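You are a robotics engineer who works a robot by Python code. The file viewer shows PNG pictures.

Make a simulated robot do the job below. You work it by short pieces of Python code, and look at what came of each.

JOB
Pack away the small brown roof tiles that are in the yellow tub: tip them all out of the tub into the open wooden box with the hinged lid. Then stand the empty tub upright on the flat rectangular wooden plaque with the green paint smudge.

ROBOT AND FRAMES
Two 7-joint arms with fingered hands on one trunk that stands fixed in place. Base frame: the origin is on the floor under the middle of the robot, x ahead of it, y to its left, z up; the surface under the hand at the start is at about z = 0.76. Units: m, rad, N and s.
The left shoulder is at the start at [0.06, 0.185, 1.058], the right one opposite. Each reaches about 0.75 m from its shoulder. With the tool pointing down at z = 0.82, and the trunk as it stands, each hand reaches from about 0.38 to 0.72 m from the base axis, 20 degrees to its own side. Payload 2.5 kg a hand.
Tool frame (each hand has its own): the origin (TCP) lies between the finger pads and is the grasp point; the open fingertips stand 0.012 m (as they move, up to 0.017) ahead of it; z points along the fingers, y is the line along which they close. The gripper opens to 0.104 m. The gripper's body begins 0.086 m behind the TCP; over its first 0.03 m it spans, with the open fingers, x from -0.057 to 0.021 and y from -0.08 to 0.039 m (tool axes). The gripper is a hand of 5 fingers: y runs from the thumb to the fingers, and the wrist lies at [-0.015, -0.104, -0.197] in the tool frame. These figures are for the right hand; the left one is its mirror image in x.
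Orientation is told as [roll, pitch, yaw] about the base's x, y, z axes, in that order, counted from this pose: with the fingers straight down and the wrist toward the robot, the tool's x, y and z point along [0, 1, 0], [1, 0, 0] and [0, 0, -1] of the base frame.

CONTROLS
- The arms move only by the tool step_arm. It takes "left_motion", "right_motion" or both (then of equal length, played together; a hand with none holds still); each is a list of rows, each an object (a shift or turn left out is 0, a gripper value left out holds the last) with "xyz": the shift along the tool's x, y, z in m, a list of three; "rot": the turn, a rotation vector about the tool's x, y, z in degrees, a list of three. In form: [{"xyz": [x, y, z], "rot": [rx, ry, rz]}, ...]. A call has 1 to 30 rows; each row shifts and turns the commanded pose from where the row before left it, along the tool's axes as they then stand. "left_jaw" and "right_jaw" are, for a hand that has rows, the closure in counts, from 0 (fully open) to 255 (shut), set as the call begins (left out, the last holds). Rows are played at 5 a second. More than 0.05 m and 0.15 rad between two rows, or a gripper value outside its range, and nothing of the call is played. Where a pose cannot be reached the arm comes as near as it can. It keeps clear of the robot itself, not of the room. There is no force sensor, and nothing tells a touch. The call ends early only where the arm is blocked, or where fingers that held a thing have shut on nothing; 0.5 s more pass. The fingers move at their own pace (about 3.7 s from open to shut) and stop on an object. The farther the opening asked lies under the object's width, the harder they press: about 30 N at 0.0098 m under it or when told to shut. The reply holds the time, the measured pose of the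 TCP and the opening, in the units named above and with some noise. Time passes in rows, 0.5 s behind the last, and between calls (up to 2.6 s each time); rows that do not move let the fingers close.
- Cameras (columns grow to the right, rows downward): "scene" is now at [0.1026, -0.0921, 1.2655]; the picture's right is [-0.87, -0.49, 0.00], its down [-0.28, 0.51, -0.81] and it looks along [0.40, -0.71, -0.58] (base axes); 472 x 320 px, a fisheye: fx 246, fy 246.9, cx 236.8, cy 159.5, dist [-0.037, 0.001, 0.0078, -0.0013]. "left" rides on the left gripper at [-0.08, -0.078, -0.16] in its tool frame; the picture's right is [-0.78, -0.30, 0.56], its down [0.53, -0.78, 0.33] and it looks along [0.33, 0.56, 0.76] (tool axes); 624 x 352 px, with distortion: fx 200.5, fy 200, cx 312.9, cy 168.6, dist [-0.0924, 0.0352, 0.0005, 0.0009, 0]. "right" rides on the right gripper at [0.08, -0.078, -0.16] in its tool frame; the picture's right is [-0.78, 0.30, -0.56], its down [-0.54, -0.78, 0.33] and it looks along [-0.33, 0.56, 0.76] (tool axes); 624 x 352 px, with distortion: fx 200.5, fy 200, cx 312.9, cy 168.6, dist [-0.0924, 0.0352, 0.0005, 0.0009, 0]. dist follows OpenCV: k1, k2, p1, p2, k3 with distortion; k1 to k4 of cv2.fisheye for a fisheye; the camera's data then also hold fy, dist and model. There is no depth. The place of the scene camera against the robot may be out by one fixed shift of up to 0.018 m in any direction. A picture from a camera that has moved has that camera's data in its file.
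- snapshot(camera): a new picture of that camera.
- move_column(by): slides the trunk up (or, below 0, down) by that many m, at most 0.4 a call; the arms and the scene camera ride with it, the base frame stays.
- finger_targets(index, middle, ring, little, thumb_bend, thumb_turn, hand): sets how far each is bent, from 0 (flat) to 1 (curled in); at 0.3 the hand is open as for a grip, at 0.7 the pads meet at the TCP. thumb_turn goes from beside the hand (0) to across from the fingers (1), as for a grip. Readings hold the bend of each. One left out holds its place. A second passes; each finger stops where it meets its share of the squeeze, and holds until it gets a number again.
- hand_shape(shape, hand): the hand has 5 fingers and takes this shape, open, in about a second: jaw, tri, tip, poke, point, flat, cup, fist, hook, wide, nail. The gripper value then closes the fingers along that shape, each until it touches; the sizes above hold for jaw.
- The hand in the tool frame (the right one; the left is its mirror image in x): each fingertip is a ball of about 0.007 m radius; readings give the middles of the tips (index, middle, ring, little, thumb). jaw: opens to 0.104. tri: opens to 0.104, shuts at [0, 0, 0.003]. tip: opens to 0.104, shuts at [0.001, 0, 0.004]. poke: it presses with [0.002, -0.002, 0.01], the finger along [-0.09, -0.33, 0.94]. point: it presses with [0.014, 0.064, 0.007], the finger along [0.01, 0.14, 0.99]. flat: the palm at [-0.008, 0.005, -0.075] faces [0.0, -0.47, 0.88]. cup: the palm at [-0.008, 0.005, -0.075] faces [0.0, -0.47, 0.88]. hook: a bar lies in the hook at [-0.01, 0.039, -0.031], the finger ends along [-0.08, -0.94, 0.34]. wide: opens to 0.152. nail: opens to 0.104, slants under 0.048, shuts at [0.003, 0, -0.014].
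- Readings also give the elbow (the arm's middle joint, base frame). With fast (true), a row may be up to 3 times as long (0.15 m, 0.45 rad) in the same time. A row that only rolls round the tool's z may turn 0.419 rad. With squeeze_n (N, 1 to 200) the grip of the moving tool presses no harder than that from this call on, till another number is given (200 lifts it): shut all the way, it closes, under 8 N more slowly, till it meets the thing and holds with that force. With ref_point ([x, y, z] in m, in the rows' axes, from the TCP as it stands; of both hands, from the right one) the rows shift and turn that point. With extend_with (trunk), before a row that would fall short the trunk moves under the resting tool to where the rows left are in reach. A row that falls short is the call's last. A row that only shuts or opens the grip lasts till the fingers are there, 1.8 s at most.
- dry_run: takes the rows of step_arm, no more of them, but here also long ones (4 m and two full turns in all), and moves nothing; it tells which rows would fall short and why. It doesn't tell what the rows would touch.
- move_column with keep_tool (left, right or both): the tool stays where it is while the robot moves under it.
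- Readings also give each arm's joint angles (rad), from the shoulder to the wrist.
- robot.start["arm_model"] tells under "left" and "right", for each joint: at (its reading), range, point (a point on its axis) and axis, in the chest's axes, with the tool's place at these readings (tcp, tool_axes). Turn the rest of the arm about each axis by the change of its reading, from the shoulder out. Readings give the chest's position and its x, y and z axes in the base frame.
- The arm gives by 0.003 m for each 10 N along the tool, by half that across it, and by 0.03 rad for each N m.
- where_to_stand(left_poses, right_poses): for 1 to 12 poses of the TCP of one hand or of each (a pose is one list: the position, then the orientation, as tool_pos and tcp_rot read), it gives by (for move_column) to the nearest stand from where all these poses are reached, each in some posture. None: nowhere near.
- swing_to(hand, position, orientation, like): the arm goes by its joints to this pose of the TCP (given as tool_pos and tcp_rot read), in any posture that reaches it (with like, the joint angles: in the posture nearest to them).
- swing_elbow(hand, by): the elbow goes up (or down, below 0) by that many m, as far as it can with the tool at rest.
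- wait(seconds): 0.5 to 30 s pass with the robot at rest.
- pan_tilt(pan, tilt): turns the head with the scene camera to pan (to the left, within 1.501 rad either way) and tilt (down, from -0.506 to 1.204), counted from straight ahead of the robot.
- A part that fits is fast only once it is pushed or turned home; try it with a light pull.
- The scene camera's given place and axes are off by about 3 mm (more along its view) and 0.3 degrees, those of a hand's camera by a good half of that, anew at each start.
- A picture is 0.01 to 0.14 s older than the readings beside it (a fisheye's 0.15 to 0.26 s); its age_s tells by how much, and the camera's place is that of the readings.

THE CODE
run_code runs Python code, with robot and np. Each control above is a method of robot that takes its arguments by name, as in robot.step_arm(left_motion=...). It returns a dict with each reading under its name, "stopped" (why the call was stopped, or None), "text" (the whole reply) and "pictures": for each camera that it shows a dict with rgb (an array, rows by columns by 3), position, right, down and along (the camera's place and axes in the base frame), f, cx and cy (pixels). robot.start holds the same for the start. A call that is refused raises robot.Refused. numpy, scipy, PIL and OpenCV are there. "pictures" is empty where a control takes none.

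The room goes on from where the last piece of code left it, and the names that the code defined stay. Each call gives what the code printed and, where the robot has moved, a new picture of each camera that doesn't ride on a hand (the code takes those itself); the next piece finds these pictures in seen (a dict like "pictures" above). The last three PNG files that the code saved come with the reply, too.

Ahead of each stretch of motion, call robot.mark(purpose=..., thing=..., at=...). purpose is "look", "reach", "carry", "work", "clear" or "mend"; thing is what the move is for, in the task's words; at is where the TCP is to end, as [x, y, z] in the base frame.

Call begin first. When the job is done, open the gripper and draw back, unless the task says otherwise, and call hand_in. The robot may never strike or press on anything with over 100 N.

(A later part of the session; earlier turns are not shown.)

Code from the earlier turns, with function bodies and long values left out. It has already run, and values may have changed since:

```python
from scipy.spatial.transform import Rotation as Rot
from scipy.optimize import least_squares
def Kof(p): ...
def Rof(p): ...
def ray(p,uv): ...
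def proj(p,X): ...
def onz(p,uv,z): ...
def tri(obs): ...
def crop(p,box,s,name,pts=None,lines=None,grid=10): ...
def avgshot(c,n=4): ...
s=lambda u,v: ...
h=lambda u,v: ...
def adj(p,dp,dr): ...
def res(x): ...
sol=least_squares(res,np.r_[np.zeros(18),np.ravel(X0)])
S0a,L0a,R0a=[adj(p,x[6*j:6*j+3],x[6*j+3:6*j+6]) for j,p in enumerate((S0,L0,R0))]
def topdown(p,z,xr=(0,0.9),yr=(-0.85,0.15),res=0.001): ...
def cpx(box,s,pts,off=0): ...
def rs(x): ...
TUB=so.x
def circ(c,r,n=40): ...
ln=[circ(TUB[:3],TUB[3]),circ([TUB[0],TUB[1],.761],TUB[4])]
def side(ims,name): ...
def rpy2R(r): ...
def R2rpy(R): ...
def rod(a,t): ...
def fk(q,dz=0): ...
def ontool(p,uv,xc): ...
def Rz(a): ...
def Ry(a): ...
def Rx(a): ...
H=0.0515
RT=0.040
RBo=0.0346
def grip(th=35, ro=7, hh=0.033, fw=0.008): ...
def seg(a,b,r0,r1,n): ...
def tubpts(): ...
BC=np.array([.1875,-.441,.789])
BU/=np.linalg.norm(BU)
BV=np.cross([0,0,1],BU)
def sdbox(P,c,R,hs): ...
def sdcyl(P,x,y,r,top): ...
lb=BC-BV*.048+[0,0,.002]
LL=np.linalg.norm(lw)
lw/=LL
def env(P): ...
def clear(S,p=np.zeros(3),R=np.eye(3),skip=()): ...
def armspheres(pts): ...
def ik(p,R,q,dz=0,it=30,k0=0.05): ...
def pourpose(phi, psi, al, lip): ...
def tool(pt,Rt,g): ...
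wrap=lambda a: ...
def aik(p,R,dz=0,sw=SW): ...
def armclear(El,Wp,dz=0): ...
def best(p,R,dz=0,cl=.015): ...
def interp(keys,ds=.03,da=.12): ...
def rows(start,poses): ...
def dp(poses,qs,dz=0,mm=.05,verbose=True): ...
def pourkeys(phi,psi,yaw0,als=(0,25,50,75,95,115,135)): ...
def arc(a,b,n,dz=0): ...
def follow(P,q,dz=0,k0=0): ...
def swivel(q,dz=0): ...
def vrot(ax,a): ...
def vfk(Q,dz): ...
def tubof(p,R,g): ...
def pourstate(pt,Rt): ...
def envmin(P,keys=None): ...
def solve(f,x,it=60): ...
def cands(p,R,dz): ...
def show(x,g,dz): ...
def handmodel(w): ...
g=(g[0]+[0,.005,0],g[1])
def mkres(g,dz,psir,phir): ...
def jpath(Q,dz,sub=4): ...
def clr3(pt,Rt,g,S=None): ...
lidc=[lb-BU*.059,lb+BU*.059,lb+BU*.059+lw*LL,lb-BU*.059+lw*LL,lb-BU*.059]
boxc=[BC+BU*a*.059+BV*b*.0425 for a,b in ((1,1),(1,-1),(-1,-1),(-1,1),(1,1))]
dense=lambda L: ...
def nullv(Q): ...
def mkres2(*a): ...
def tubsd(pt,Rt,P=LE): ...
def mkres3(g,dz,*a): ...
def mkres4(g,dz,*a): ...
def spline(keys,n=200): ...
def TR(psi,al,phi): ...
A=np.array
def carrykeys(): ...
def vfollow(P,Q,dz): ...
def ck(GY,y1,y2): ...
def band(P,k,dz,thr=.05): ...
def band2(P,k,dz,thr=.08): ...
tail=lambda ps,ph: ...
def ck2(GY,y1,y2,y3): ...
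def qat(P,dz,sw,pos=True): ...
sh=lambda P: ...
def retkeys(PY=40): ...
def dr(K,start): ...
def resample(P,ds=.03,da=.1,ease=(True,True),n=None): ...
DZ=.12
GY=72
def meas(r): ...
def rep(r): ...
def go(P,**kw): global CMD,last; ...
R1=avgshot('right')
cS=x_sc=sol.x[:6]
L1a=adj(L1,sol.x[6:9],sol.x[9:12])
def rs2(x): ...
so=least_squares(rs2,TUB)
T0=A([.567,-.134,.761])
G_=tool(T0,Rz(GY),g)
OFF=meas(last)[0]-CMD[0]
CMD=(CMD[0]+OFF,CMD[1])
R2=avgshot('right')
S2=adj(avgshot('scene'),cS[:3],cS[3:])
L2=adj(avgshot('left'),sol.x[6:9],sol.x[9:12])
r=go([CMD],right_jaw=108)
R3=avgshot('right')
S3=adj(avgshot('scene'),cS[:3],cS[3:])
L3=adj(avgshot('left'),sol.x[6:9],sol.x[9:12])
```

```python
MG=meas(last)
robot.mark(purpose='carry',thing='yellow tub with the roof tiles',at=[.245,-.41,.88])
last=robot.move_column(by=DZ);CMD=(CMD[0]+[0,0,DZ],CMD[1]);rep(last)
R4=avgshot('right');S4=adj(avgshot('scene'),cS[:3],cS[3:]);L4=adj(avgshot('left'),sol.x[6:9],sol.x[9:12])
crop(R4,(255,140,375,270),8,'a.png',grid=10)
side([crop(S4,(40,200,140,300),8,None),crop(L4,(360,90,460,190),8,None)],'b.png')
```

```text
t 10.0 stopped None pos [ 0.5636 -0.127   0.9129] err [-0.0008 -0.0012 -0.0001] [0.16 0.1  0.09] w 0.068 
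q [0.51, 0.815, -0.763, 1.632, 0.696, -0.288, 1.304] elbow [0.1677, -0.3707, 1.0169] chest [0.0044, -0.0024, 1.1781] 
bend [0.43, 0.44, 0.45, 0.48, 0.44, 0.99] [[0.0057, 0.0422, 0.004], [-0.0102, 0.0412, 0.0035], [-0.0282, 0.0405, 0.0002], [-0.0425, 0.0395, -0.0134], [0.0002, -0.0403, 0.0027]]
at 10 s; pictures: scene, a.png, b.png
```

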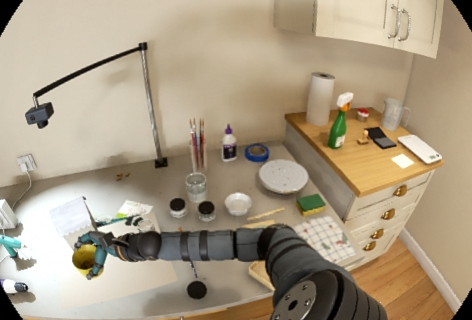

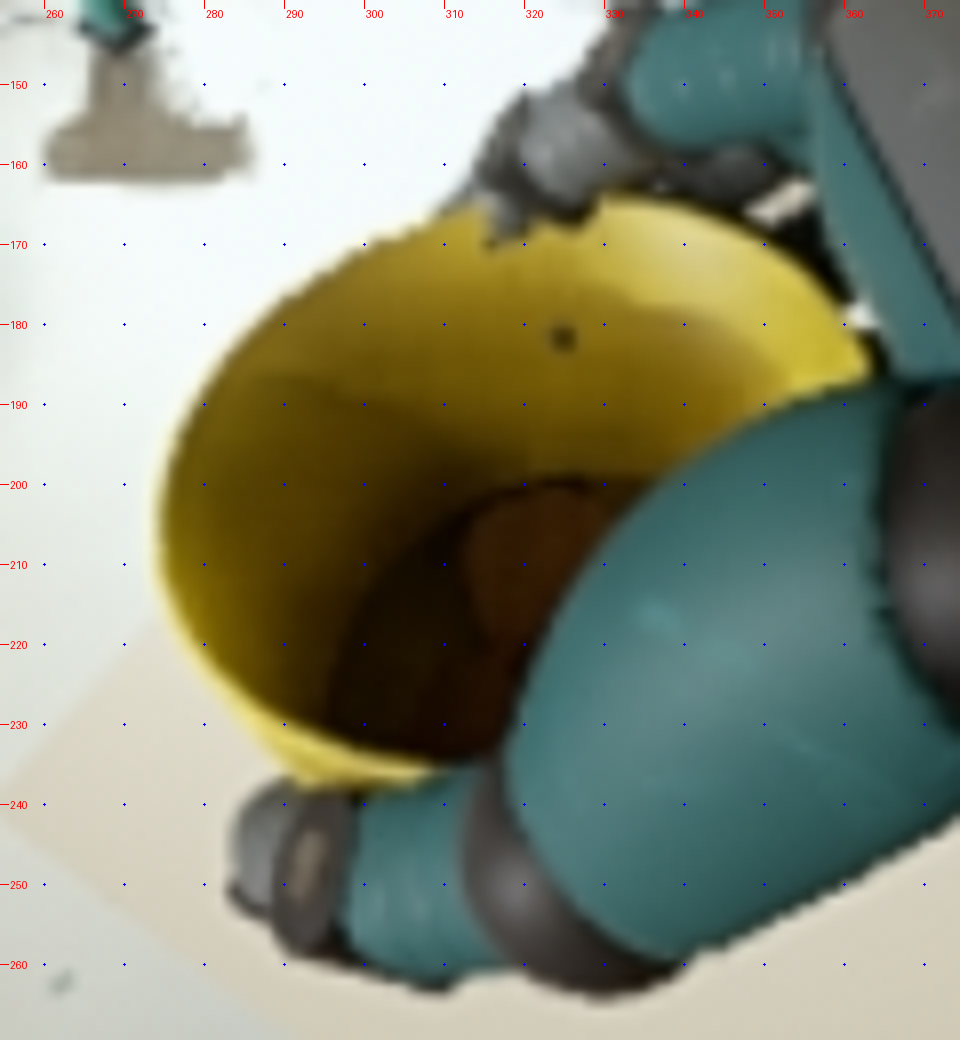

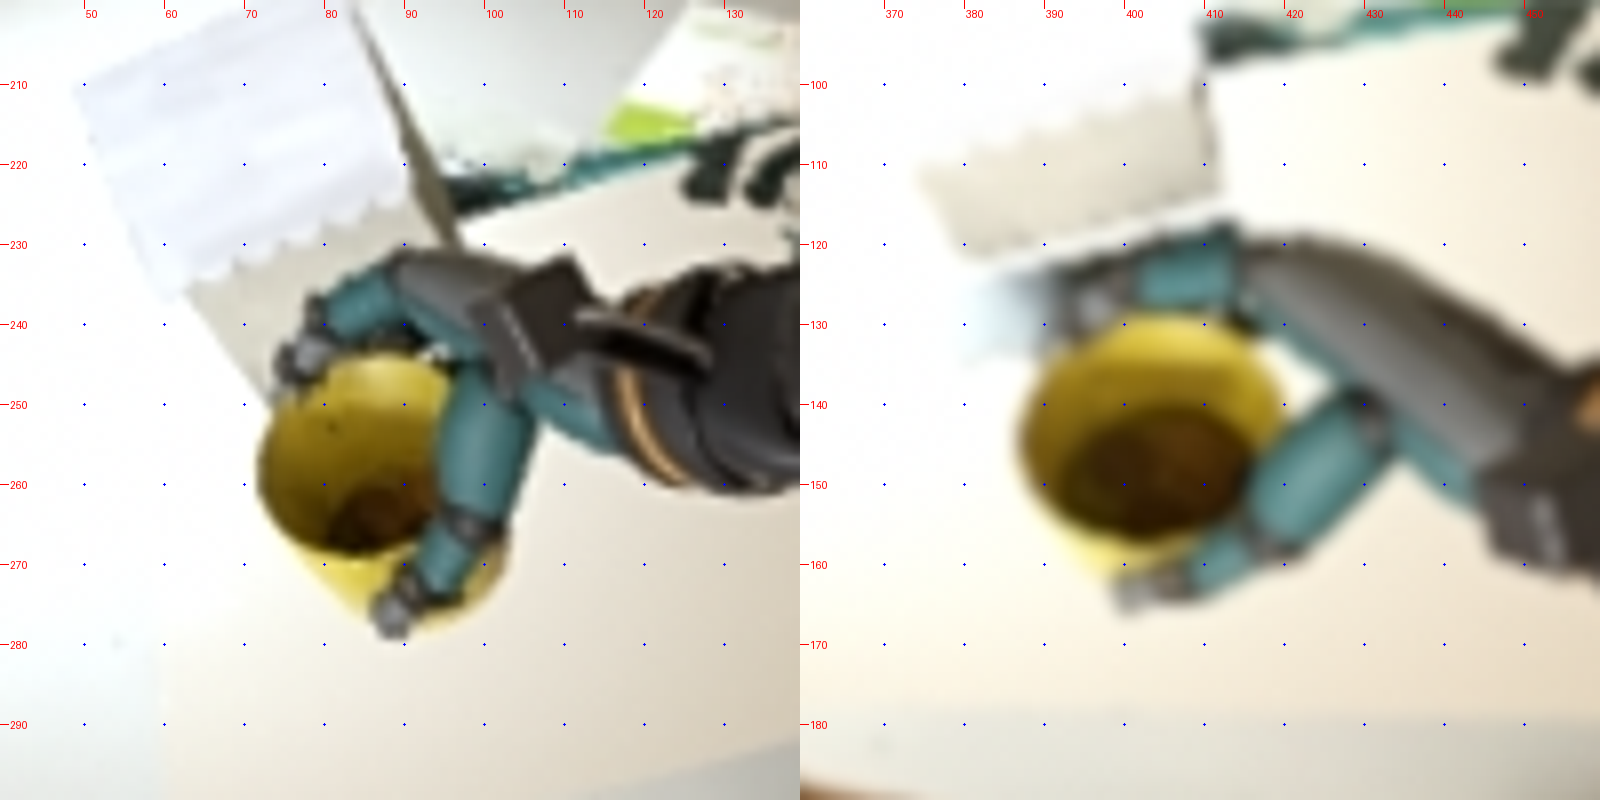

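```python
def tubR(x,R0_): return R0_@Rot.from_rotvec([x[3],x[4],0]).as_matrix()
def cdist(cam,uv,pt,Rt,z,r):
    C=proj(cam,circ([0,0,z],r,361)@Rt.T+pt);c=C.mean(0);o=[]
    for u in uv:
        i=min(np.linalg.norm(C-u,axis=1).argmin(),359);t=C[i+1]-C[i];n=A([t[1],-t[0]])/np.linalg.norm(t);n*=np.sign(n@(C[i]-c));o.append((u-C[i])@n)
    return A(o)
def fittub(obs,pt0,Rt0_):
    def f(x): return np.concatenate([w*cdist(c,uv,pt0+x[:3],tubR(x,Rt0_),z,r) for c,uv,z,r,w in obs])
    s_=least_squares(f,np.zeros(5),x_scale=[.001]*3+[.02]*2,diff_step=None);return pt0+s_.x[:3],tubR(s_.x,Rt0_),s_
def tublines(pt,Rt): return [circ([0,0,H],RT)@Rt.T+pt,circ([0,0,0],RBo)@Rt.T+pt]
RT=.0412;RBo=.0338;H=.0515
o3=[(R3,cpx((230,120),6,[(240,515),(260,430),(330,350),(420,293),(620,260),(700,283),(755,345),(768,400),(270,605),(340,665),(430,686),(510,683)]),H,RT,1.5),
(S3,cpx((40,200),8,[(240,470),(255,415),(340,352),(380,348),(420,362),(262,528),(320,558),(380,548),(430,490)]),H,RT,1),
(L3,cpx((360,90),8,[(996,445),(1020,375),(1120,317),(1190,318),(1250,365),(1262,420),(1030,515),(1110,550),(1180,535)],800),H,RT,1)]
def f3(x): return np.concatenate([w*cdist(c,uv,A([x[0],x[1],.761]),np.eye(3),x[2],x[3]) for c,uv,z,r,w in o3])
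s3=least_squares(f3,[.567,-.134,H,RT],x_scale=.001);print('before lift',s3.x,np.std(s3.fun))
H,RT=s3.x[2:]
fl3=cpx((230,120),6,[(388,640),(400,590),(445,530),(500,497),(570,480),(625,482)])
sf=least_squares(lambda x:np.r_[cdist(R3,fl3,A([*s3.x[:2],.761]),np.eye(3),x[0],x[1]),(x[1]-.032)/.001],[.003,.032],x_scale=.001);print(sf.x,sf.fun)
o4=[(R4,cpx((255,140),8,[(153,535),(175,430),(240,335),(340,262),(420,225),(640,193),(740,215),(820,275),(868,360),(175,635),(240,715),(320,760),(400,778)]),H,RT,1.5),
(S4,cpx((40,200),8,[(255,470),(268,420),(350,353),(390,352),(440,375),(280,528),(345,558),(400,545)]),H,RT,1),
(L4,cpx((360,90),8,[(1015,440),(1035,375),(1140,314),(1210,318),(1270,365),(1284,410),(1050,512),(1130,548),(1190,540)],800),H,RT,1),
(S4,cpx((40,200),8,[(430,632),(470,617),(500,580),(510,540)]),0,RBo,1),
(R4,cpx((255,140),8,[(322,700),(340,620),(390,550),(460,500),(560,475),(640,478)]),sf.x[0],sf.x[1],1)]
pt4,Rt4,s4=fittub(o4,A([*s3.x[:2],.761])+meas(last)[0]-MG[0],Rz(GY));print(s4.x[:3],np.degrees(s4.x[3:]),np.std(s4.fun))
m=meas(last);g4=(Rt4.T@(m[0]-pt4),Rt4.T@m[1]);print(g4[0],g[0])
tp=A(last['right_fingertips'])@g4[1].T+g4[0];print(np.c_[tp,np.hypot(tp[:,0],tp[:,1]),np.degrees(np.arctan2(-tp[:,1],tp[:,0]))])
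rr=robot.snapshot(camera='right');print(rr.get('time'),rr.get('right_width'))
R5=avgshot('right')
side([crop(R4,(255,140,375,270),7,None,lines=tublines(pt4,Rt4)),crop(R5,(255,140,375,270),7,None,lines=tublines(pt4,Rt4))],'a.png')
side([crop(S4,(40,200,140,300),8,None,lines=tublines(pt4,Rt4)),crop(L4,(360,90,460,190),8,None,lines=tublines(pt4,Rt4))],'b.png')
```

```text
before lift [ 0.5629 -0.1353  0.0517  0.0413] 1.064163582843094
[0.0071 0.0325] [ 0.8543  1.2722  1.0819  0.1577 -1.0604 -1.8816  0.5491]
[ 0.0022  0.0009 -0.0018] [-1.2425 -5.9319] 0.8404530305807636
[0.0111 0.0026 0.0342] [0.007 0.005 0.032]
[[  0.0186  -0.0387   0.0424   0.0429  64.3779]
 [  0.0082  -0.0397   0.0304   0.0405  78.3165]
 [ -0.0056  -0.041    0.0184   0.0414  97.8242]
 [ -0.0252  -0.0408   0.0157   0.0479 121.7277]
 [  0.0126   0.0423   0.0267   0.0441 -73.3493]]
None None
at 10 s; pictures: a.png, b.png
```

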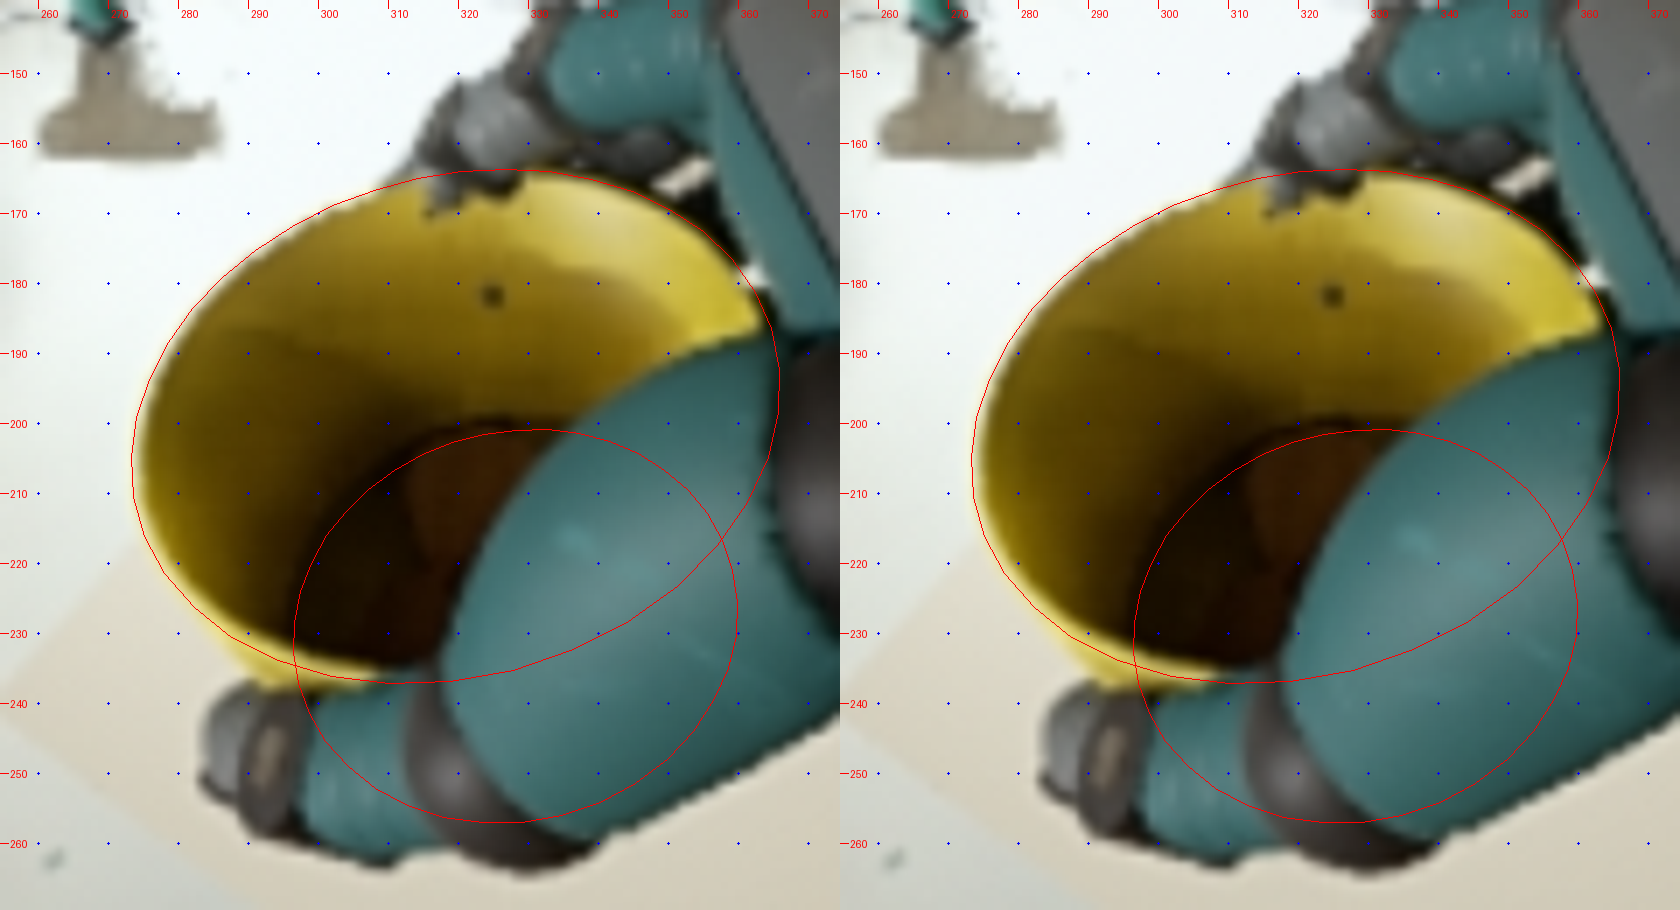

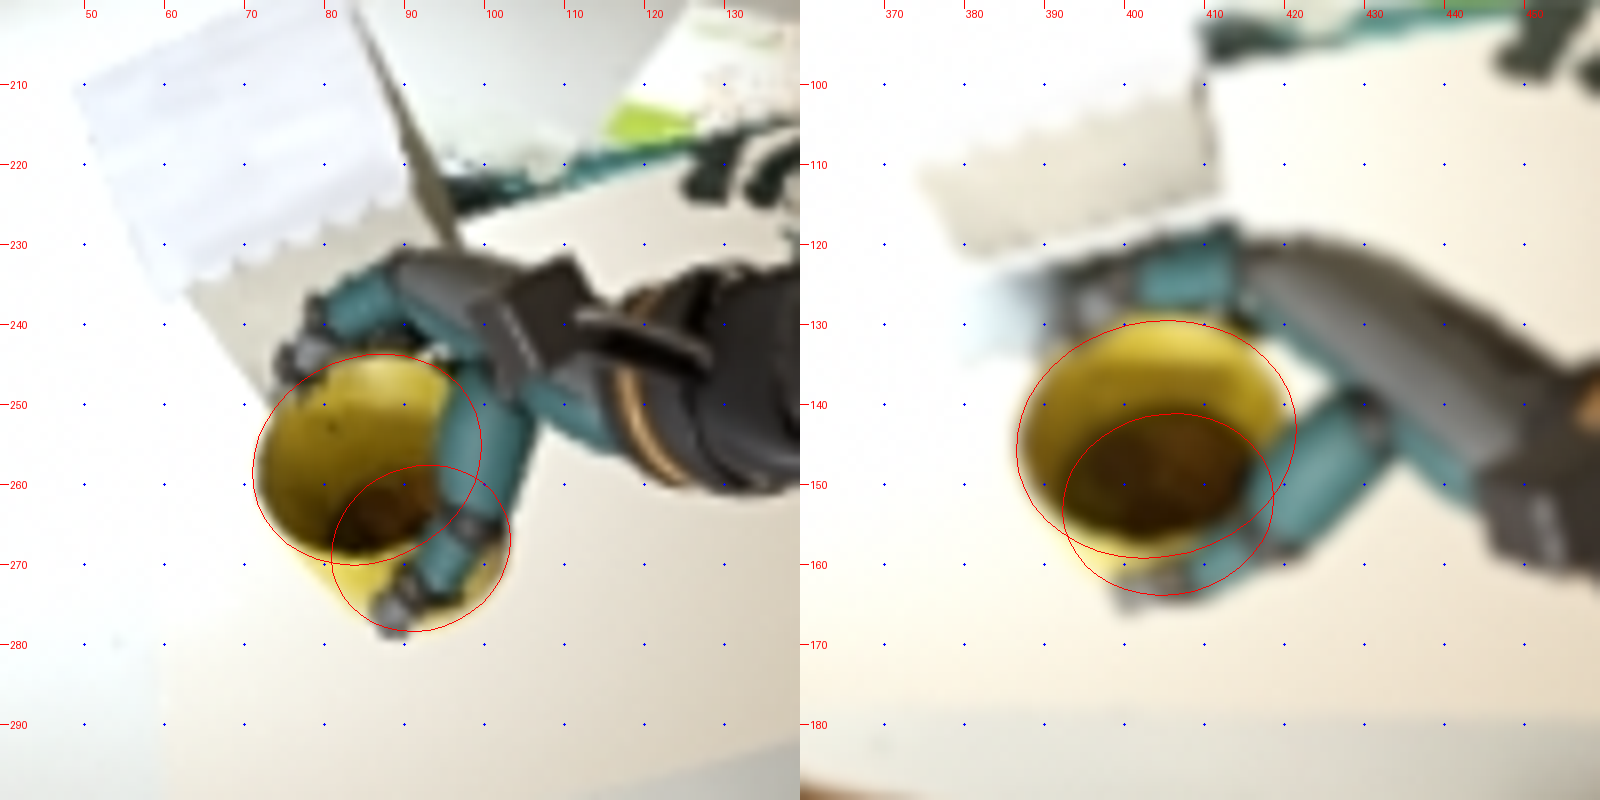

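```python
g=g4;TP=tubpts()
def handmodel2(w):
    S=handmodel(w);e=(0.104-w)/2
    S[64:74]=A(seg((0,-.059+e,.002),(.004,-.041,-.052),.008,.011,6)+seg((.004,-.041,-.052),(.007,-.023,-.095),.012,.018,4));return S
HM=handmodel2(.068);LIP=BC+BU*.022+BV*.002
for al in (90,115,130,145):
    print('al',al,'  psi',list(range(145,196,10)))
    for phi in (5,15,25,35,45):
        print(phi,' | '.join('%3d %3d %3d'%tuple(1000*np.array(clr3(*pourpose(phi,psi,al,LIP+[0,0,.013]),g))) for psi in range(145,196,10)))
```

```text
al 90   psi [145, 155, 165, 175, 185, 195]
5   0  25  54 |   2  25  54 |   5  25  54 |  10  25  54 |  10  25  54 |  11  25  54
15   2  19  48 |   3  19  48 |   7  19  48 |  11  19  48 |  17  19  48 |  18  19  48
25   4  14  43 |   6  14  43 |   9  14  43 |  14  14  43 |  19  14  43 |  22  14  43
35   8  10  39 |  10  10  39 |  13  10  39 |  18  10  39 |  19  10  39 |  22  10  39
45   8   7  36 |  15   7  36 |  17   7  36 |  18   7  36 |  19   7  36 |  22   7  36
al 115   psi [145, 155, 165, 175, 185, 195]
5   8  27  56 |   7  27  56 |   8  27  56 |  -4  27  56 |  -7  27  56 | -12  27  56
15  10  22  51 |   9  22  51 |   9  22  51 |  10  22  51 |   0  22  51 |  -6  22  51
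25  14  17  46 |  12  17  46 |  11  17  46 |  12  17  46 |  12  17  46 |   3  17  46
35  19  13  42 |  16  13  42 |  15  13  42 |  15  13  42 |  14  13  42 |  12  13  42
45  20  11  40 |  20  11  40 |  17  11  40 |  15  11  40 |  14  11  40 |  14  11  40
al 130   psi [145, 155, 165, 175, 185, 195]
5  12  26  55 |  10  26  51 |   7  26  28 |  -1  26  12 | -11  26  12 | -16  26  12
15  15  21  50 |  11  21  50 |   9  21  49 |   4  21  30 |  -3  21  25 | -16  21  25
25  19  17  46 |  14  17  46 |  12  17  46 |  10  17  46 |   3  17  36 |  -6  17  36
35  24  12  41 |  19  12  41 |  15  12  41 |  13  12  41 |  10  12  41 |   1  12  41
45  24   7  36 |  20   7  36 |  16   7  36 |  13   7  36 |  10   7  36 |   9   7  36
al 145   psi [145, 155, 165, 175, 185, 195]
5  15  12  42 |  11   9  33 |   3  11   3 |  -7  11 -28 | -17  12 -36 | -11  11 -36
15  18  12  38 |  13   7  39 |   9   8  23 |  -1   9  -7 | -12   9 -26 | -12   9 -26
25  22  10  34 |  16   6  35 |  11   4  35 |   5   5  14 |  -5   5 -14 | -16   5 -18
35  25   5  31 |  20   4  31 |  14   0  31 |   9   0  31 |   1   1   5 |  -9   1 -12
45  25   1  26 |  20   0  26 |  14  -3  27 |  10  -3  26 |   6  -3  24 |  -2  -3  -2
at 10 s; pictures: none, as the robot has not moved
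```

```python
qn=A(last['right_joint angles']);OFF=meas(last)[0]-CMD[0];CMD=(CMD[0]+OFF,CMD[1])
def tub1(P,g): a,b=tubof(A([P[0]]),A([P[1]]),g);return a[0],b[0]
def tailk(): return [pourpose(20,160,75,LIP+[.005,.006,.033]),pourpose(28,174,90,LIP+[0,0,.015]),pourpose(29,173,103,LIP+[0,0,.012]),pourpose(28,168,116,LIP+[0,0,.011]),pourpose(27,160,130,LIP+[0,0,.011]),pourpose(23,152,145,LIP+[0,0,.014])]
def ck3(y1,y2,y3,b=0):
    return [tub1(CMD,g),(A([.46+b,-.24-b,.878]),Rz(y1)),(A([.36+b,-.335-b,.865]),TR(115,8,y2-115)),(A([.295,-.385,.852]),TR(110,24,y3-110)),(A([.262,-.415,.848]),TR(116,43,-12)),(A([.258,-.43,.85]),TR(135,60,6))]+tailk()
out_=[]
for y1 in (55,65,75,85):
  for y2 in (55,65,75,85):
    for b in (0,.02):
        y3=(y2+104)/2-3;kk=ck3(y1,y2,y3,b);PP=[tool(a,c,g) for a,c in spline(kk,100)];out,mg,err=vfollow(PP,A([qn]),DZ)
        K=[tool(a,c,g) for a,c in kk[1:]+retkeys()]
        print(y1,y2,b,'%.2f %.3f'%(mg[0],err[0]),out[25,0].round(1),out[50,0].round(1),'L%.1f'%np.linalg.norm(np.diff(out[:,0],axis=0),axis=1).sum(),'c%.3f'%min(clear(HM,*a)[0] for a in PP[:50]),dr(K,CMD)[:70])
```

```text
55 55 0 0.02 0.118 [-1.1  0.9  0.5  2.1  0.2 -0.   1.6] [-1.1  0.8  0.9  1.9 -1.2  1.   1.9] L7.9 c0.056 every row is in reach
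55 55 0.02 0.02 0.119 [-1.1  1.   0.5  2.   0.2  0.   1.6] [-1.1  0.8  0.9  1.9 -1.2  1.   2. ] L7.9 c0.056 every row is in reach
55 65 0 0.02 0.130 [-1.1  1.1  0.6  2.   0.3  0.1  1.6] [-1.1  0.8  0.9  1.9 -1.2  1.   1.9] L8.1 c0.056 every row is in reach
55 65 0.02 0.02 0.111 [-1.1  1.2  0.6  1.9  0.3  0.2  1.6] [-1.1  0.8  0.9  1.9 -1.2  1.   1.9] L8.0 c0.056 every row is in reach
55 75 0 0.02 0.130 [-1.1  1.2  0.7  2.   0.1  0.3  1.8] [-1.1  0.8  0.9  1.9 -1.2  1.   1.9] L8.3 c0.056 every row is in reach
55 75 0.02 0.02 0.083 [-1.1  1.3  0.7  1.8  0.1  0.3  1.9] [-1.1  0.8  0.9  1.9 -1.2  1.   1.9] L8.2 c0.056 every row is in reach
55 85 0 0.02 0.101 [-1.1  1.3  0.6  1.9 -0.   0.3  2. ] [-1.1  0.8  0.9  1.9 -1.2  1.   1.9] L8.4 c0.056 every row is in reach
55 85 0.02 0.02 0.023 [-1.1  1.4  0.5  1.7  0.2  0.4  1.9] [-1.1  0.8  0.9  1.9 -1.2  1.   1.9] L8.3 c0.055 every row is in reach
65 55 0 0.02 0.133 [-1.1  0.9  0.5  2.1  0.2 -0.   1.5] [-1.1  0.8  0.9  1.9 -1.2  1.   1.9] L7.9 c0.056 every row is in reach
65 55 0.02 0.02 0.135 [-1.1  0.9  0.5  2.   0.3  0.   1.5] [-1.1  0.8  0.9  1.9 -1.2  1.   1.9] L8.0 c0.056 every row is in reach
65 65 0 0.02 0.135 [-1.1  1.   0.7  2.   0.2  0.2  1.6] [-1.1  0.8  0.9  1.9 -1.2  1.   1.9] L8.0 c0.056 every row is in reach
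65 65 0.02 0.02 0.116 [-1.1  1.1  0.7  1.9  0.3  0.2  1.6] [-1.1  0.8  0.9  1.9 -1.2  1.   1.9] L8.0 c0.056 every row is in reach
65 75 0 0.02 0.127 [-1.1  1.1  0.7  1.9 -0.2  0.3  2.1] [-1.1  0.8  1.   1.9 -1.2  1.   1.9] L8.0 c0.056 every row is in reach
65 75 0.02 0.02 0.069 [-1.1  1.2  0.6  1.8 -0.1  0.4  2. ] [-1.1  0.8  0.9  1.9 -1.2  1.   1.9] L8.0 c0.056 every row is in reach
65 85 0 0.02 0.076 [-1.1  1.3  0.6  1.8 -0.2  0.5  2.1] [-1.1  0.8  1.   1.9 -1.2  1.   1.9] L8.1 c0.055 every row is in reach
65 85 0.02 0.02 0.166 [-0.5  1.8 -0.5  1.7  0.8  0.7  1.4] [-0.3  2.1 -1.2  1.9  0.9  0.8  0.2] L8.6 c0.055 every row is in reach
75 55 0 0.02 0.220 [-1.   0.8  0.5  2.1  0.8 -0.1  0.9] [-1.1  0.8  0.9  1.9 -1.2  1.   2. ] L10.0 c0.056 every row is in reach
75 55 0.02 0.02 0.163 [ 0.8  1.7 -1.8  2.1  1.8  0.6  0.4] [ 0.4  2.  -1.5  1.9  0.5  0.6  0.7] L9.7 c0.056 every row is in reach
75 65 0 0.02 0.181 [-1.1  1.   0.8  2.1  0.5  0.2  1.4] [-1.1  0.8  0.9  1.9 -1.2  1.   1.9] L9.7 c0.056 every row is in reach
75 65 0.02 0.02 0.163 [ 0.9  1.8 -1.9  1.9  1.3  0.5  0.8] [ 0.5  2.  -1.6  1.9  0.3  0.6  0.8] L8.6 c0.056 every row is in reach
75 75 0 0.02 0.164 [-0.1  1.8 -1.   1.9  1.2  0.7  0.9] [-0.2  2.1 -1.2  1.9  0.9  0.7  0.3] L7.4 c0.056 every row is in reach
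75 75 0.02 0.02 0.164 [ 1.1  1.8 -1.9  1.8  0.7  0.5  1.4] [ 0.8  2.  -1.7  1.9 -0.   0.5  1. ] L8.0 c0.056 every row is in reach
75 85 0 0.02 0.163 [ 0.3  1.7 -1.2  1.8  0.7  0.6  1.4] [ 0.3  2.  -1.4  1.9  0.4  0.6  0.6] L7.5 c0.055 every row is in reach
75 85 0.02 0.02 0.164 [ 1.2  1.7 -1.9  1.7  0.3  0.6  1.8] [ 1.   2.  -1.8  1.9 -0.3  0.5  1.2] L8.4 c0.055 row 10, 11, 12 (row 10: joint 2, 3 at its end; short by 0.004 m and 0.
85 55 0 0.02 0.164 [ 1.4  1.8 -2.3  2.1  1.9  0.5  0.2] [ 0.7  2.  -1.7  1.9  0.3  0.6  0.9] L11.6 c0.056 row 10, 11, 12 (row 10: joint 2, 3 at its end; short by 0.003 m and 0.
85 55 0.02 0.02 0.164 [ 1.5  1.8 -2.4  2.   1.8  0.4  0.3] [ 0.7  2.  -1.7  1.9  0.2  0.6  0.9] L11.7 c0.056 every row is in reach
85 65 0 0.02 0.164 [ 1.6  1.9 -2.4  2.   1.2  0.3  0.8] [ 0.8  2.  -1.7  1.9  0.1  0.5  1. ] L10.3 c0.056 row 10, 11, 12 (row 10: joint 2, 3 at its end; short by 0.004 m and 0.
85 65 0.02 0.02 0.164 [ 1.7  1.8 -2.4  1.9  1.   0.3  1.1] [ 0.9  2.  -1.8  1.9 -0.   0.5  1.1] L10.0 c0.056 row 10, 11, 12 (row 10: joint 2, 3 at its end; short by 0.004 m and 0.
85 75 0 0.02 0.164 [ 1.6  1.9 -2.3  1.9  0.5  0.3  1.5] [ 1.   2.  -1.9  1.9 -0.3  0.5  1.2] L8.8 c0.056 row 10, 11, 12 (row 10: joint 2, 3 at its end; short by 0.004 m and 0.
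85 75 0.02 0.02 0.164 [ 1.7  1.8 -2.4  1.8  0.3  0.4  1.7] [ 1.2  2.1 -1.9  1.9 -0.4  0.6  1.4] L9.0 c0.056 row 10, 11, 12 (row 10: joint 2, 3 at its end; short by 0.004 m and 0.
85 85 0 0.02 0.164 [ 1.6  1.8 -2.3  1.8  0.1  0.5  1.9] [ 1.3  2.1 -2.   1.9 -0.6  0.6  1.4] L8.8 c0.055 row 10, 11, 12 (row 10: joint 2, 3 at its end; short by 0.004 m and 0.
85 85 0.02 0.02 0.164 [ 1.8  1.7 -2.4  1.7  0.   0.6  1.9] [ 1.4  2.1 -2.   1.9 -0.7  0.6  1.5] L9.1 c0.055 row 10, 11, 12 (row 10: joint 2, 3 at its end; short by 0.004 m and 0.
at 10 s; pictures: scene
```

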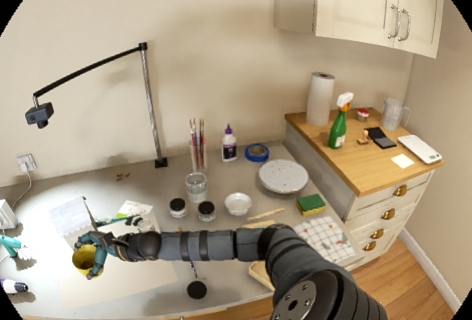

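```python
kk=ck3(74,76,87,0);PPall=[tool(a,c,g) for a,c in spline(kk,300)]
als=A([np.degrees(np.arccos(min(1,tub1(P,g)[1][2,2]))) for P in PPall]);k60=int(np.argmin(abs(als-58)))
CP=resample(PPall[:k60+1],.03,.09);print(len(CP))
pt,Rt=tubof(A([a for a,b in CP]),A([b for a,b in CP]),g)
cl_=min(clear(HM,*a) for a in CP),min(clear(TP,a,b) for a,b in zip(pt,Rt)),tubsd(pt,Rt).min();print(cl_)
d_=dr(CP+[tool(a,c,g) for a,c in tailk()],CMD);print(d_)
if d_.startswith('every') and cl_[0][0]>.02 and cl_[1][0]>.015:
    robot.mark(purpose='carry',thing='yellow tub with the roof tiles',at=[float(v) for v in CP[-1][0]])
    r=go(CP)
    R6=avgshot('right');S6=adj(avgshot('scene'),cS[:3],cS[3:])
    tl=tublines(*tub1(meas(r),g));bl=[dense(lidc),dense(boxc)]
    crop(R6,(150,60,450,352),4,'a.png',lines=tl+bl,grid=20)
    crop(S6,(190,170,350,320),7,'b.png',lines=tl+bl,grid=20)
```

```text
27
((np.float64(0.055848038876025595), 'box', 64), (np.float64(0.031937911082270246), 'box', 0), np.float64(0.059840535043536536))
Traceback (most recent call last):
  File "code41", line 7, in <module>
    d_=dr(CP+[tool(a,c,g) for a,c in tailk()],CMD);print(d_)
  File "code30", line 4, in dr
    def dr(K,start): return robot.dry_run(right_motion=rows(start,K))['text'].split('\n')[0].replace('right hand would fall short: ','').replace(' (1 is at the shoulder)','').split('; another')[0].split('; with ext')[0]
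                            ~~~~~~~~~~~~~^^^^^^^^^^^^^^^^^^^^^^^^^^^^
Refused: the rows must be a list of 1 to 30 entries
at 10 s; pictures: none, as the robot has not moved
```

```python
CP=resample(PPall[:k60+1],.034,.105);print(len(CP))
d_=dr((CP+[tool(a,c,g) for a,c in tailk()])[:30],CMD);print(d_)
if d_.startswith('every'):
    robot.mark(purpose='carry',thing='yellow tub with the roof tiles',at=[float(v) for v in CP[-1][0]])
    r=go(CP)
    R6=avgshot('right');S6=adj(avgshot('scene'),cS[:3],cS[3:])
    tl=tublines(*tub1(meas(r),g));bl=[dense(lidc),dense(boxc)]
    crop(R6,(150,60,450,352),4,'a.png',lines=tl+bl,grid=20)
    crop(S6,(190,170,350,320),7,'b.png',lines=tl+bl,grid=20)
```

```text
24
every row is in reach
t 15.3 stopped None pos [ 0.2322 -0.4016  0.8589] err [0.0016 0.001  0.0005] [ 0.19  0.04 -0.31] w 0.0664 
q [-0.501, 2.211, -1.011, 1.932, 0.986, 0.792, 0.044] elbow [0.1384, -0.4108, 1.3024] chest [0.0039, -0.0018, 1.1786] 
bend [0.44, 0.44, 0.45, 0.48, 0.45, 0.99] [[0.0059, 0.0412, 0.004], [-0.0102, 0.0412, 0.0035], [-0.0282, 0.0405, 0.0002], [-0.0425, 0.0395, -0.0134], [0.0002, -0.0403, 0.0027]]
at 15 s; pictures: scene, a.png, b.png
```

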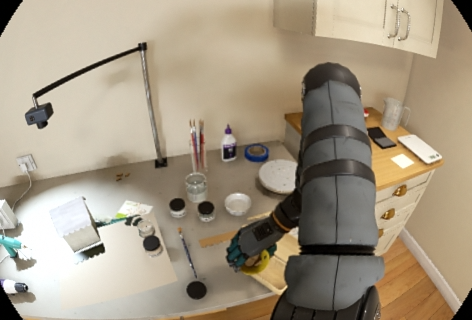

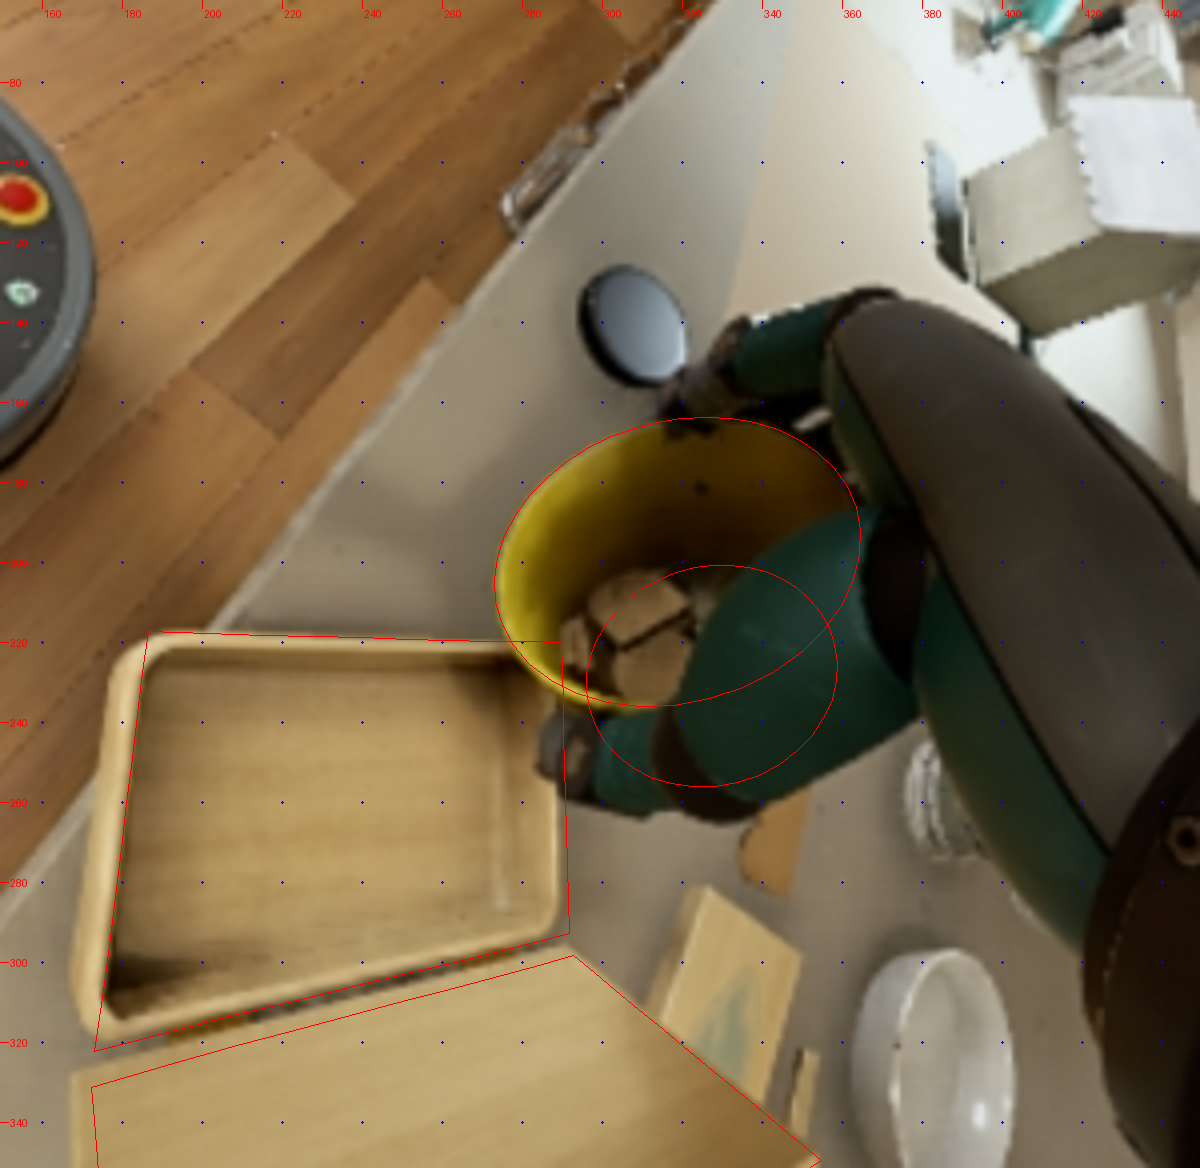

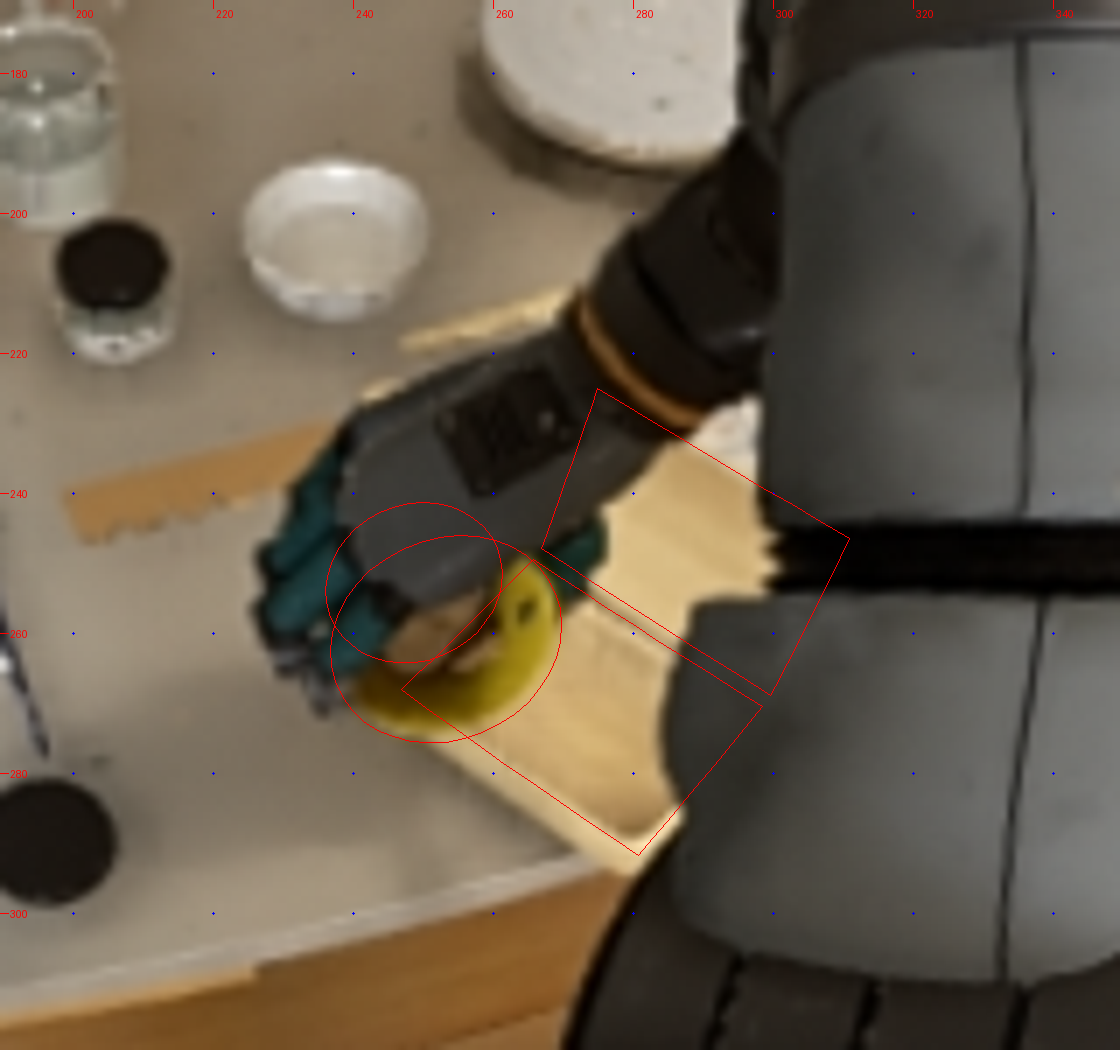

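```python
OFF=meas(last)[0]-CMD[0];CMD=(CMD[0]+OFF,CMD[1])
BC=BC-BU*.002+[0,0,.0005];lb=lb-BU*.002;LIP=BC+BU*.022+BV*.002
lidc=[lb-BU*.059,lb+BU*.059,lb+BU*.059+lw*LL,lb-BU*.059+lw*LL,lb-BU*.059]
boxc=[BC+BU*a*.059+BV*b*.0425 for a,b in ((1,1),(1,-1),(-1,-1),(-1,1),(1,1))];bl=[dense(lidc),dense(boxc)]
LE=np.concatenate([np.linspace(lidc[1],lidc[2],15),np.linspace(lidc[2],lidc[3],20)[1:]])
PPall=[tool(a,c,g) for a,c in spline([tub1(CMD,g)]+tailk(),300)]
als=A([np.degrees(np.arccos(min(1,tub1(P,g)[1][2,2]))) for P in PPall]);k1=int(np.argmin(abs(als-98)))
CP=resample(PPall[:k1+1],.012,.07);print(len(CP))
def listing(CP,st=2):
    for P in CP[::st]+[CP[-1]]:
        a,b=tub1(P,g);al,psi,phi,lip=pourstate(A([a]),A([b]));d=lip[0]-BC
        print('al%d psi%d phi%d'%tuple(np.degrees([al[0],psi[0]%(2*np.pi),phi[0]])),(1000*A([d@BU,d@BV,d[2]])).round(),(1000*A(clr3(a,b,g))).round(),'%.3f'%clear(TP,a,b)[0])
listing(CP,3)
d_=dr(CP+PPall[k1+15::20],CMD);print(d_)
def look():
    global Rr,Ss
    Rr=avgshot('right');Ss=adj(avgshot('scene'),cS[:3],cS[3:])
    crop(Rr,(150,60,450,320),4,'a.png',lines=tublines(*tub1(meas(last),g))[:1],grid=0)
    crop(Ss,(210,200,330,320),8,'b.png',grid=0)
if d_.startswith('every') and min(min(clr3(*tub1(P,g),g)) for P in CP)>.009:
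    robot.mark(purpose='work',thing='tip the roof tiles into the wooden box',at=[float(v) for v in PPall[int(np.argmin(abs(als-130)))][0]])
    r=go(CP);look()
```

```text
21
al58 psi132 phi3 [14. 67. 52.] [60. 59. 88.] 0.032
al63 psi139 phi7 [18. 48. 48.] [45. 60. 83.] 0.032
al67 psi147 phi12 [23. 29. 43.] [29. 48. 77.] 0.033
al72 psi155 phi17 [25. 14. 37.] [18. 39. 69.] 0.031
al77 psi163 phi22 [25.  6. 29.] [14. 30. 59.] 0.025
al84 psi171 phi26 [23.  2. 19.] [15. 19. 49.] 0.019
al94 psi174 phi28 [22.  2. 13.] [15. 14. 43.] 0.013
al97 psi174 phi29 [22.  2. 13.] [15. 14. 43.] 0.013
every row is in reach
t 20.1 stopped None pos [ 0.218 -0.454  0.838] err [-0.0011 -0.0015  0.001 ] [ 0.17 -0.05  0.17] w 0.0664 
q [0.243, 2.014, -1.59, 1.998, 0.99, 0.435, -1.395] elbow [0.0348, -0.4385, 1.2731] chest [0.0028, -0.0037, 1.1787] 
bend [0.44, 0.44, 0.45, 0.48, 0.45, 0.99] [[0.0059, 0.0412, 0.004], [-0.0102, 0.0412, 0.0035], [-0.0282, 0.0405, 0.0002], [-0.0425, 0.0395, -0.0134], [0.0002, -0.0403, 0.0027]]
at 20 s; pictures: scene, a.png, b.png
```

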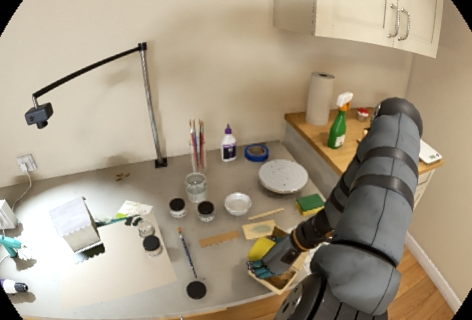

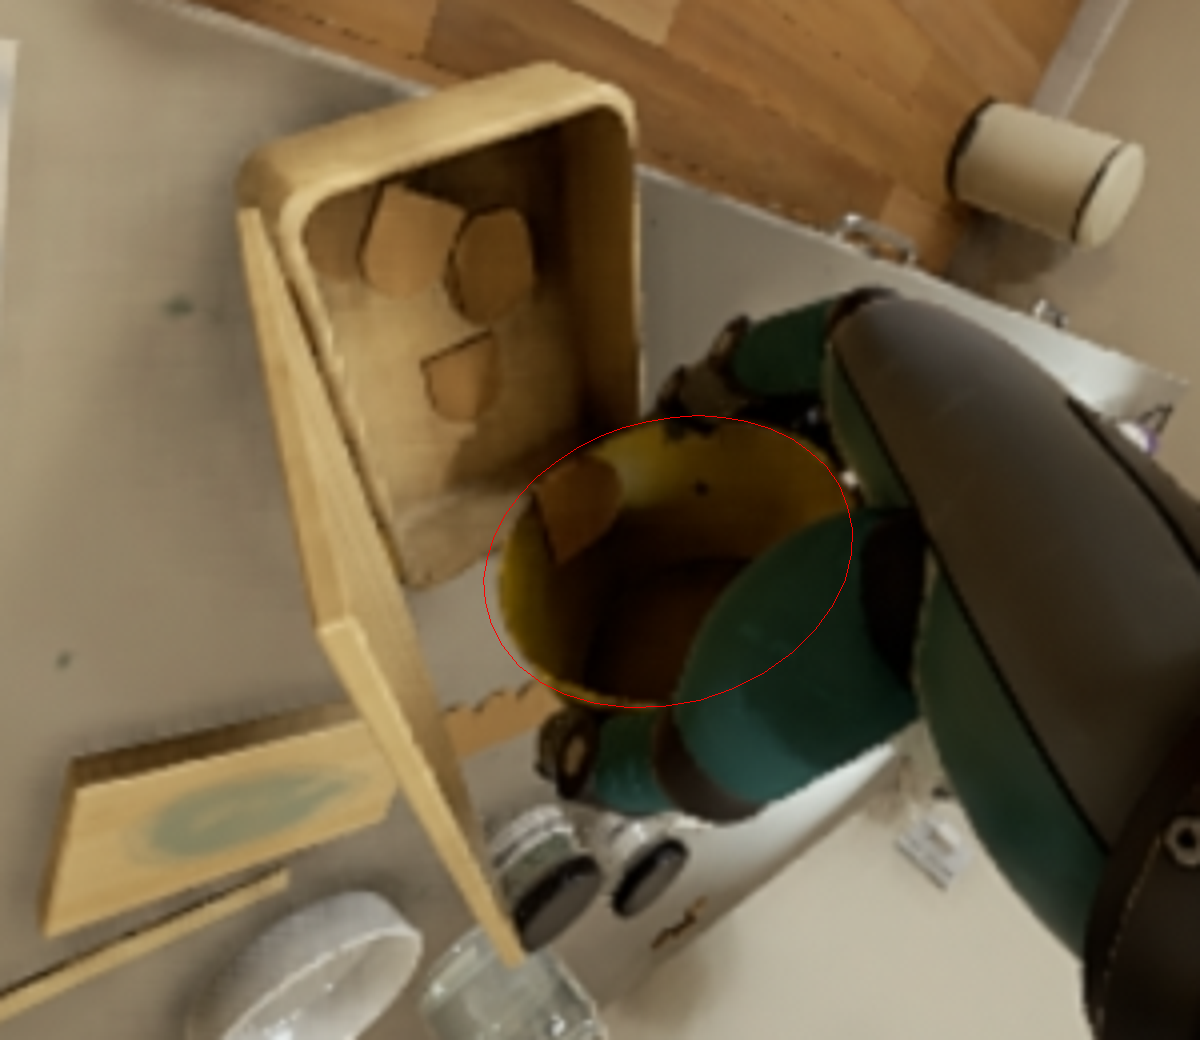

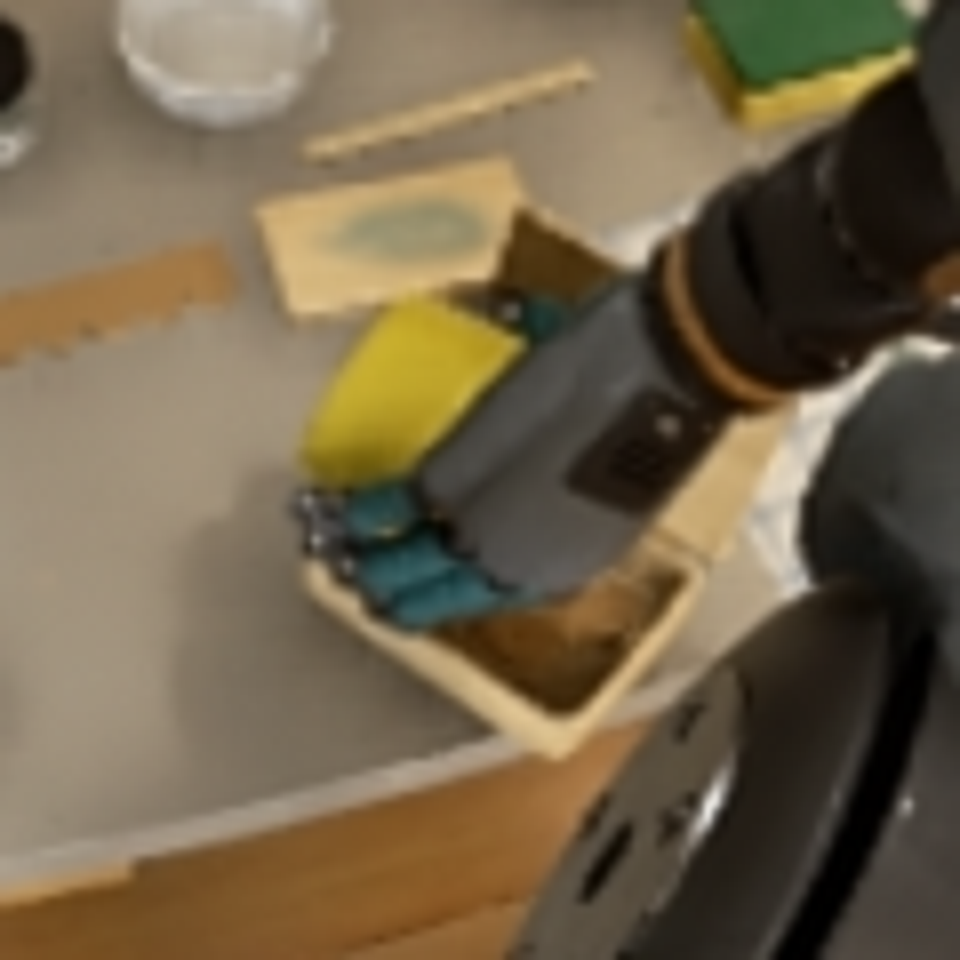

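```python
def bright(p,gm=.55):
    q=dict(p);q['rgb']=(255*(p['rgb']/255.)**gm).astype(np.uint8);return q
R7=avgshot('right',8);S7=adj(avgshot('scene'),cS[:3],cS[3:]);L7=adj(avgshot('left'),sol.x[6:9],sol.x[9:12])
crop(bright(R7),(200,70,380,250),6,'a.png',grid=0)
crop(R7,(0,0,624,352),2,'b.png',grid=0);crop(L7,(300,0,624,352),3,'c.png',grid=0)
print(R7['position'],Rr['position'])
```

```text
[ 0.05   -0.4865  0.9319] [ 0.05   -0.4865  0.9319]
at 20 s; pictures: a.png, b.png, c.png
```

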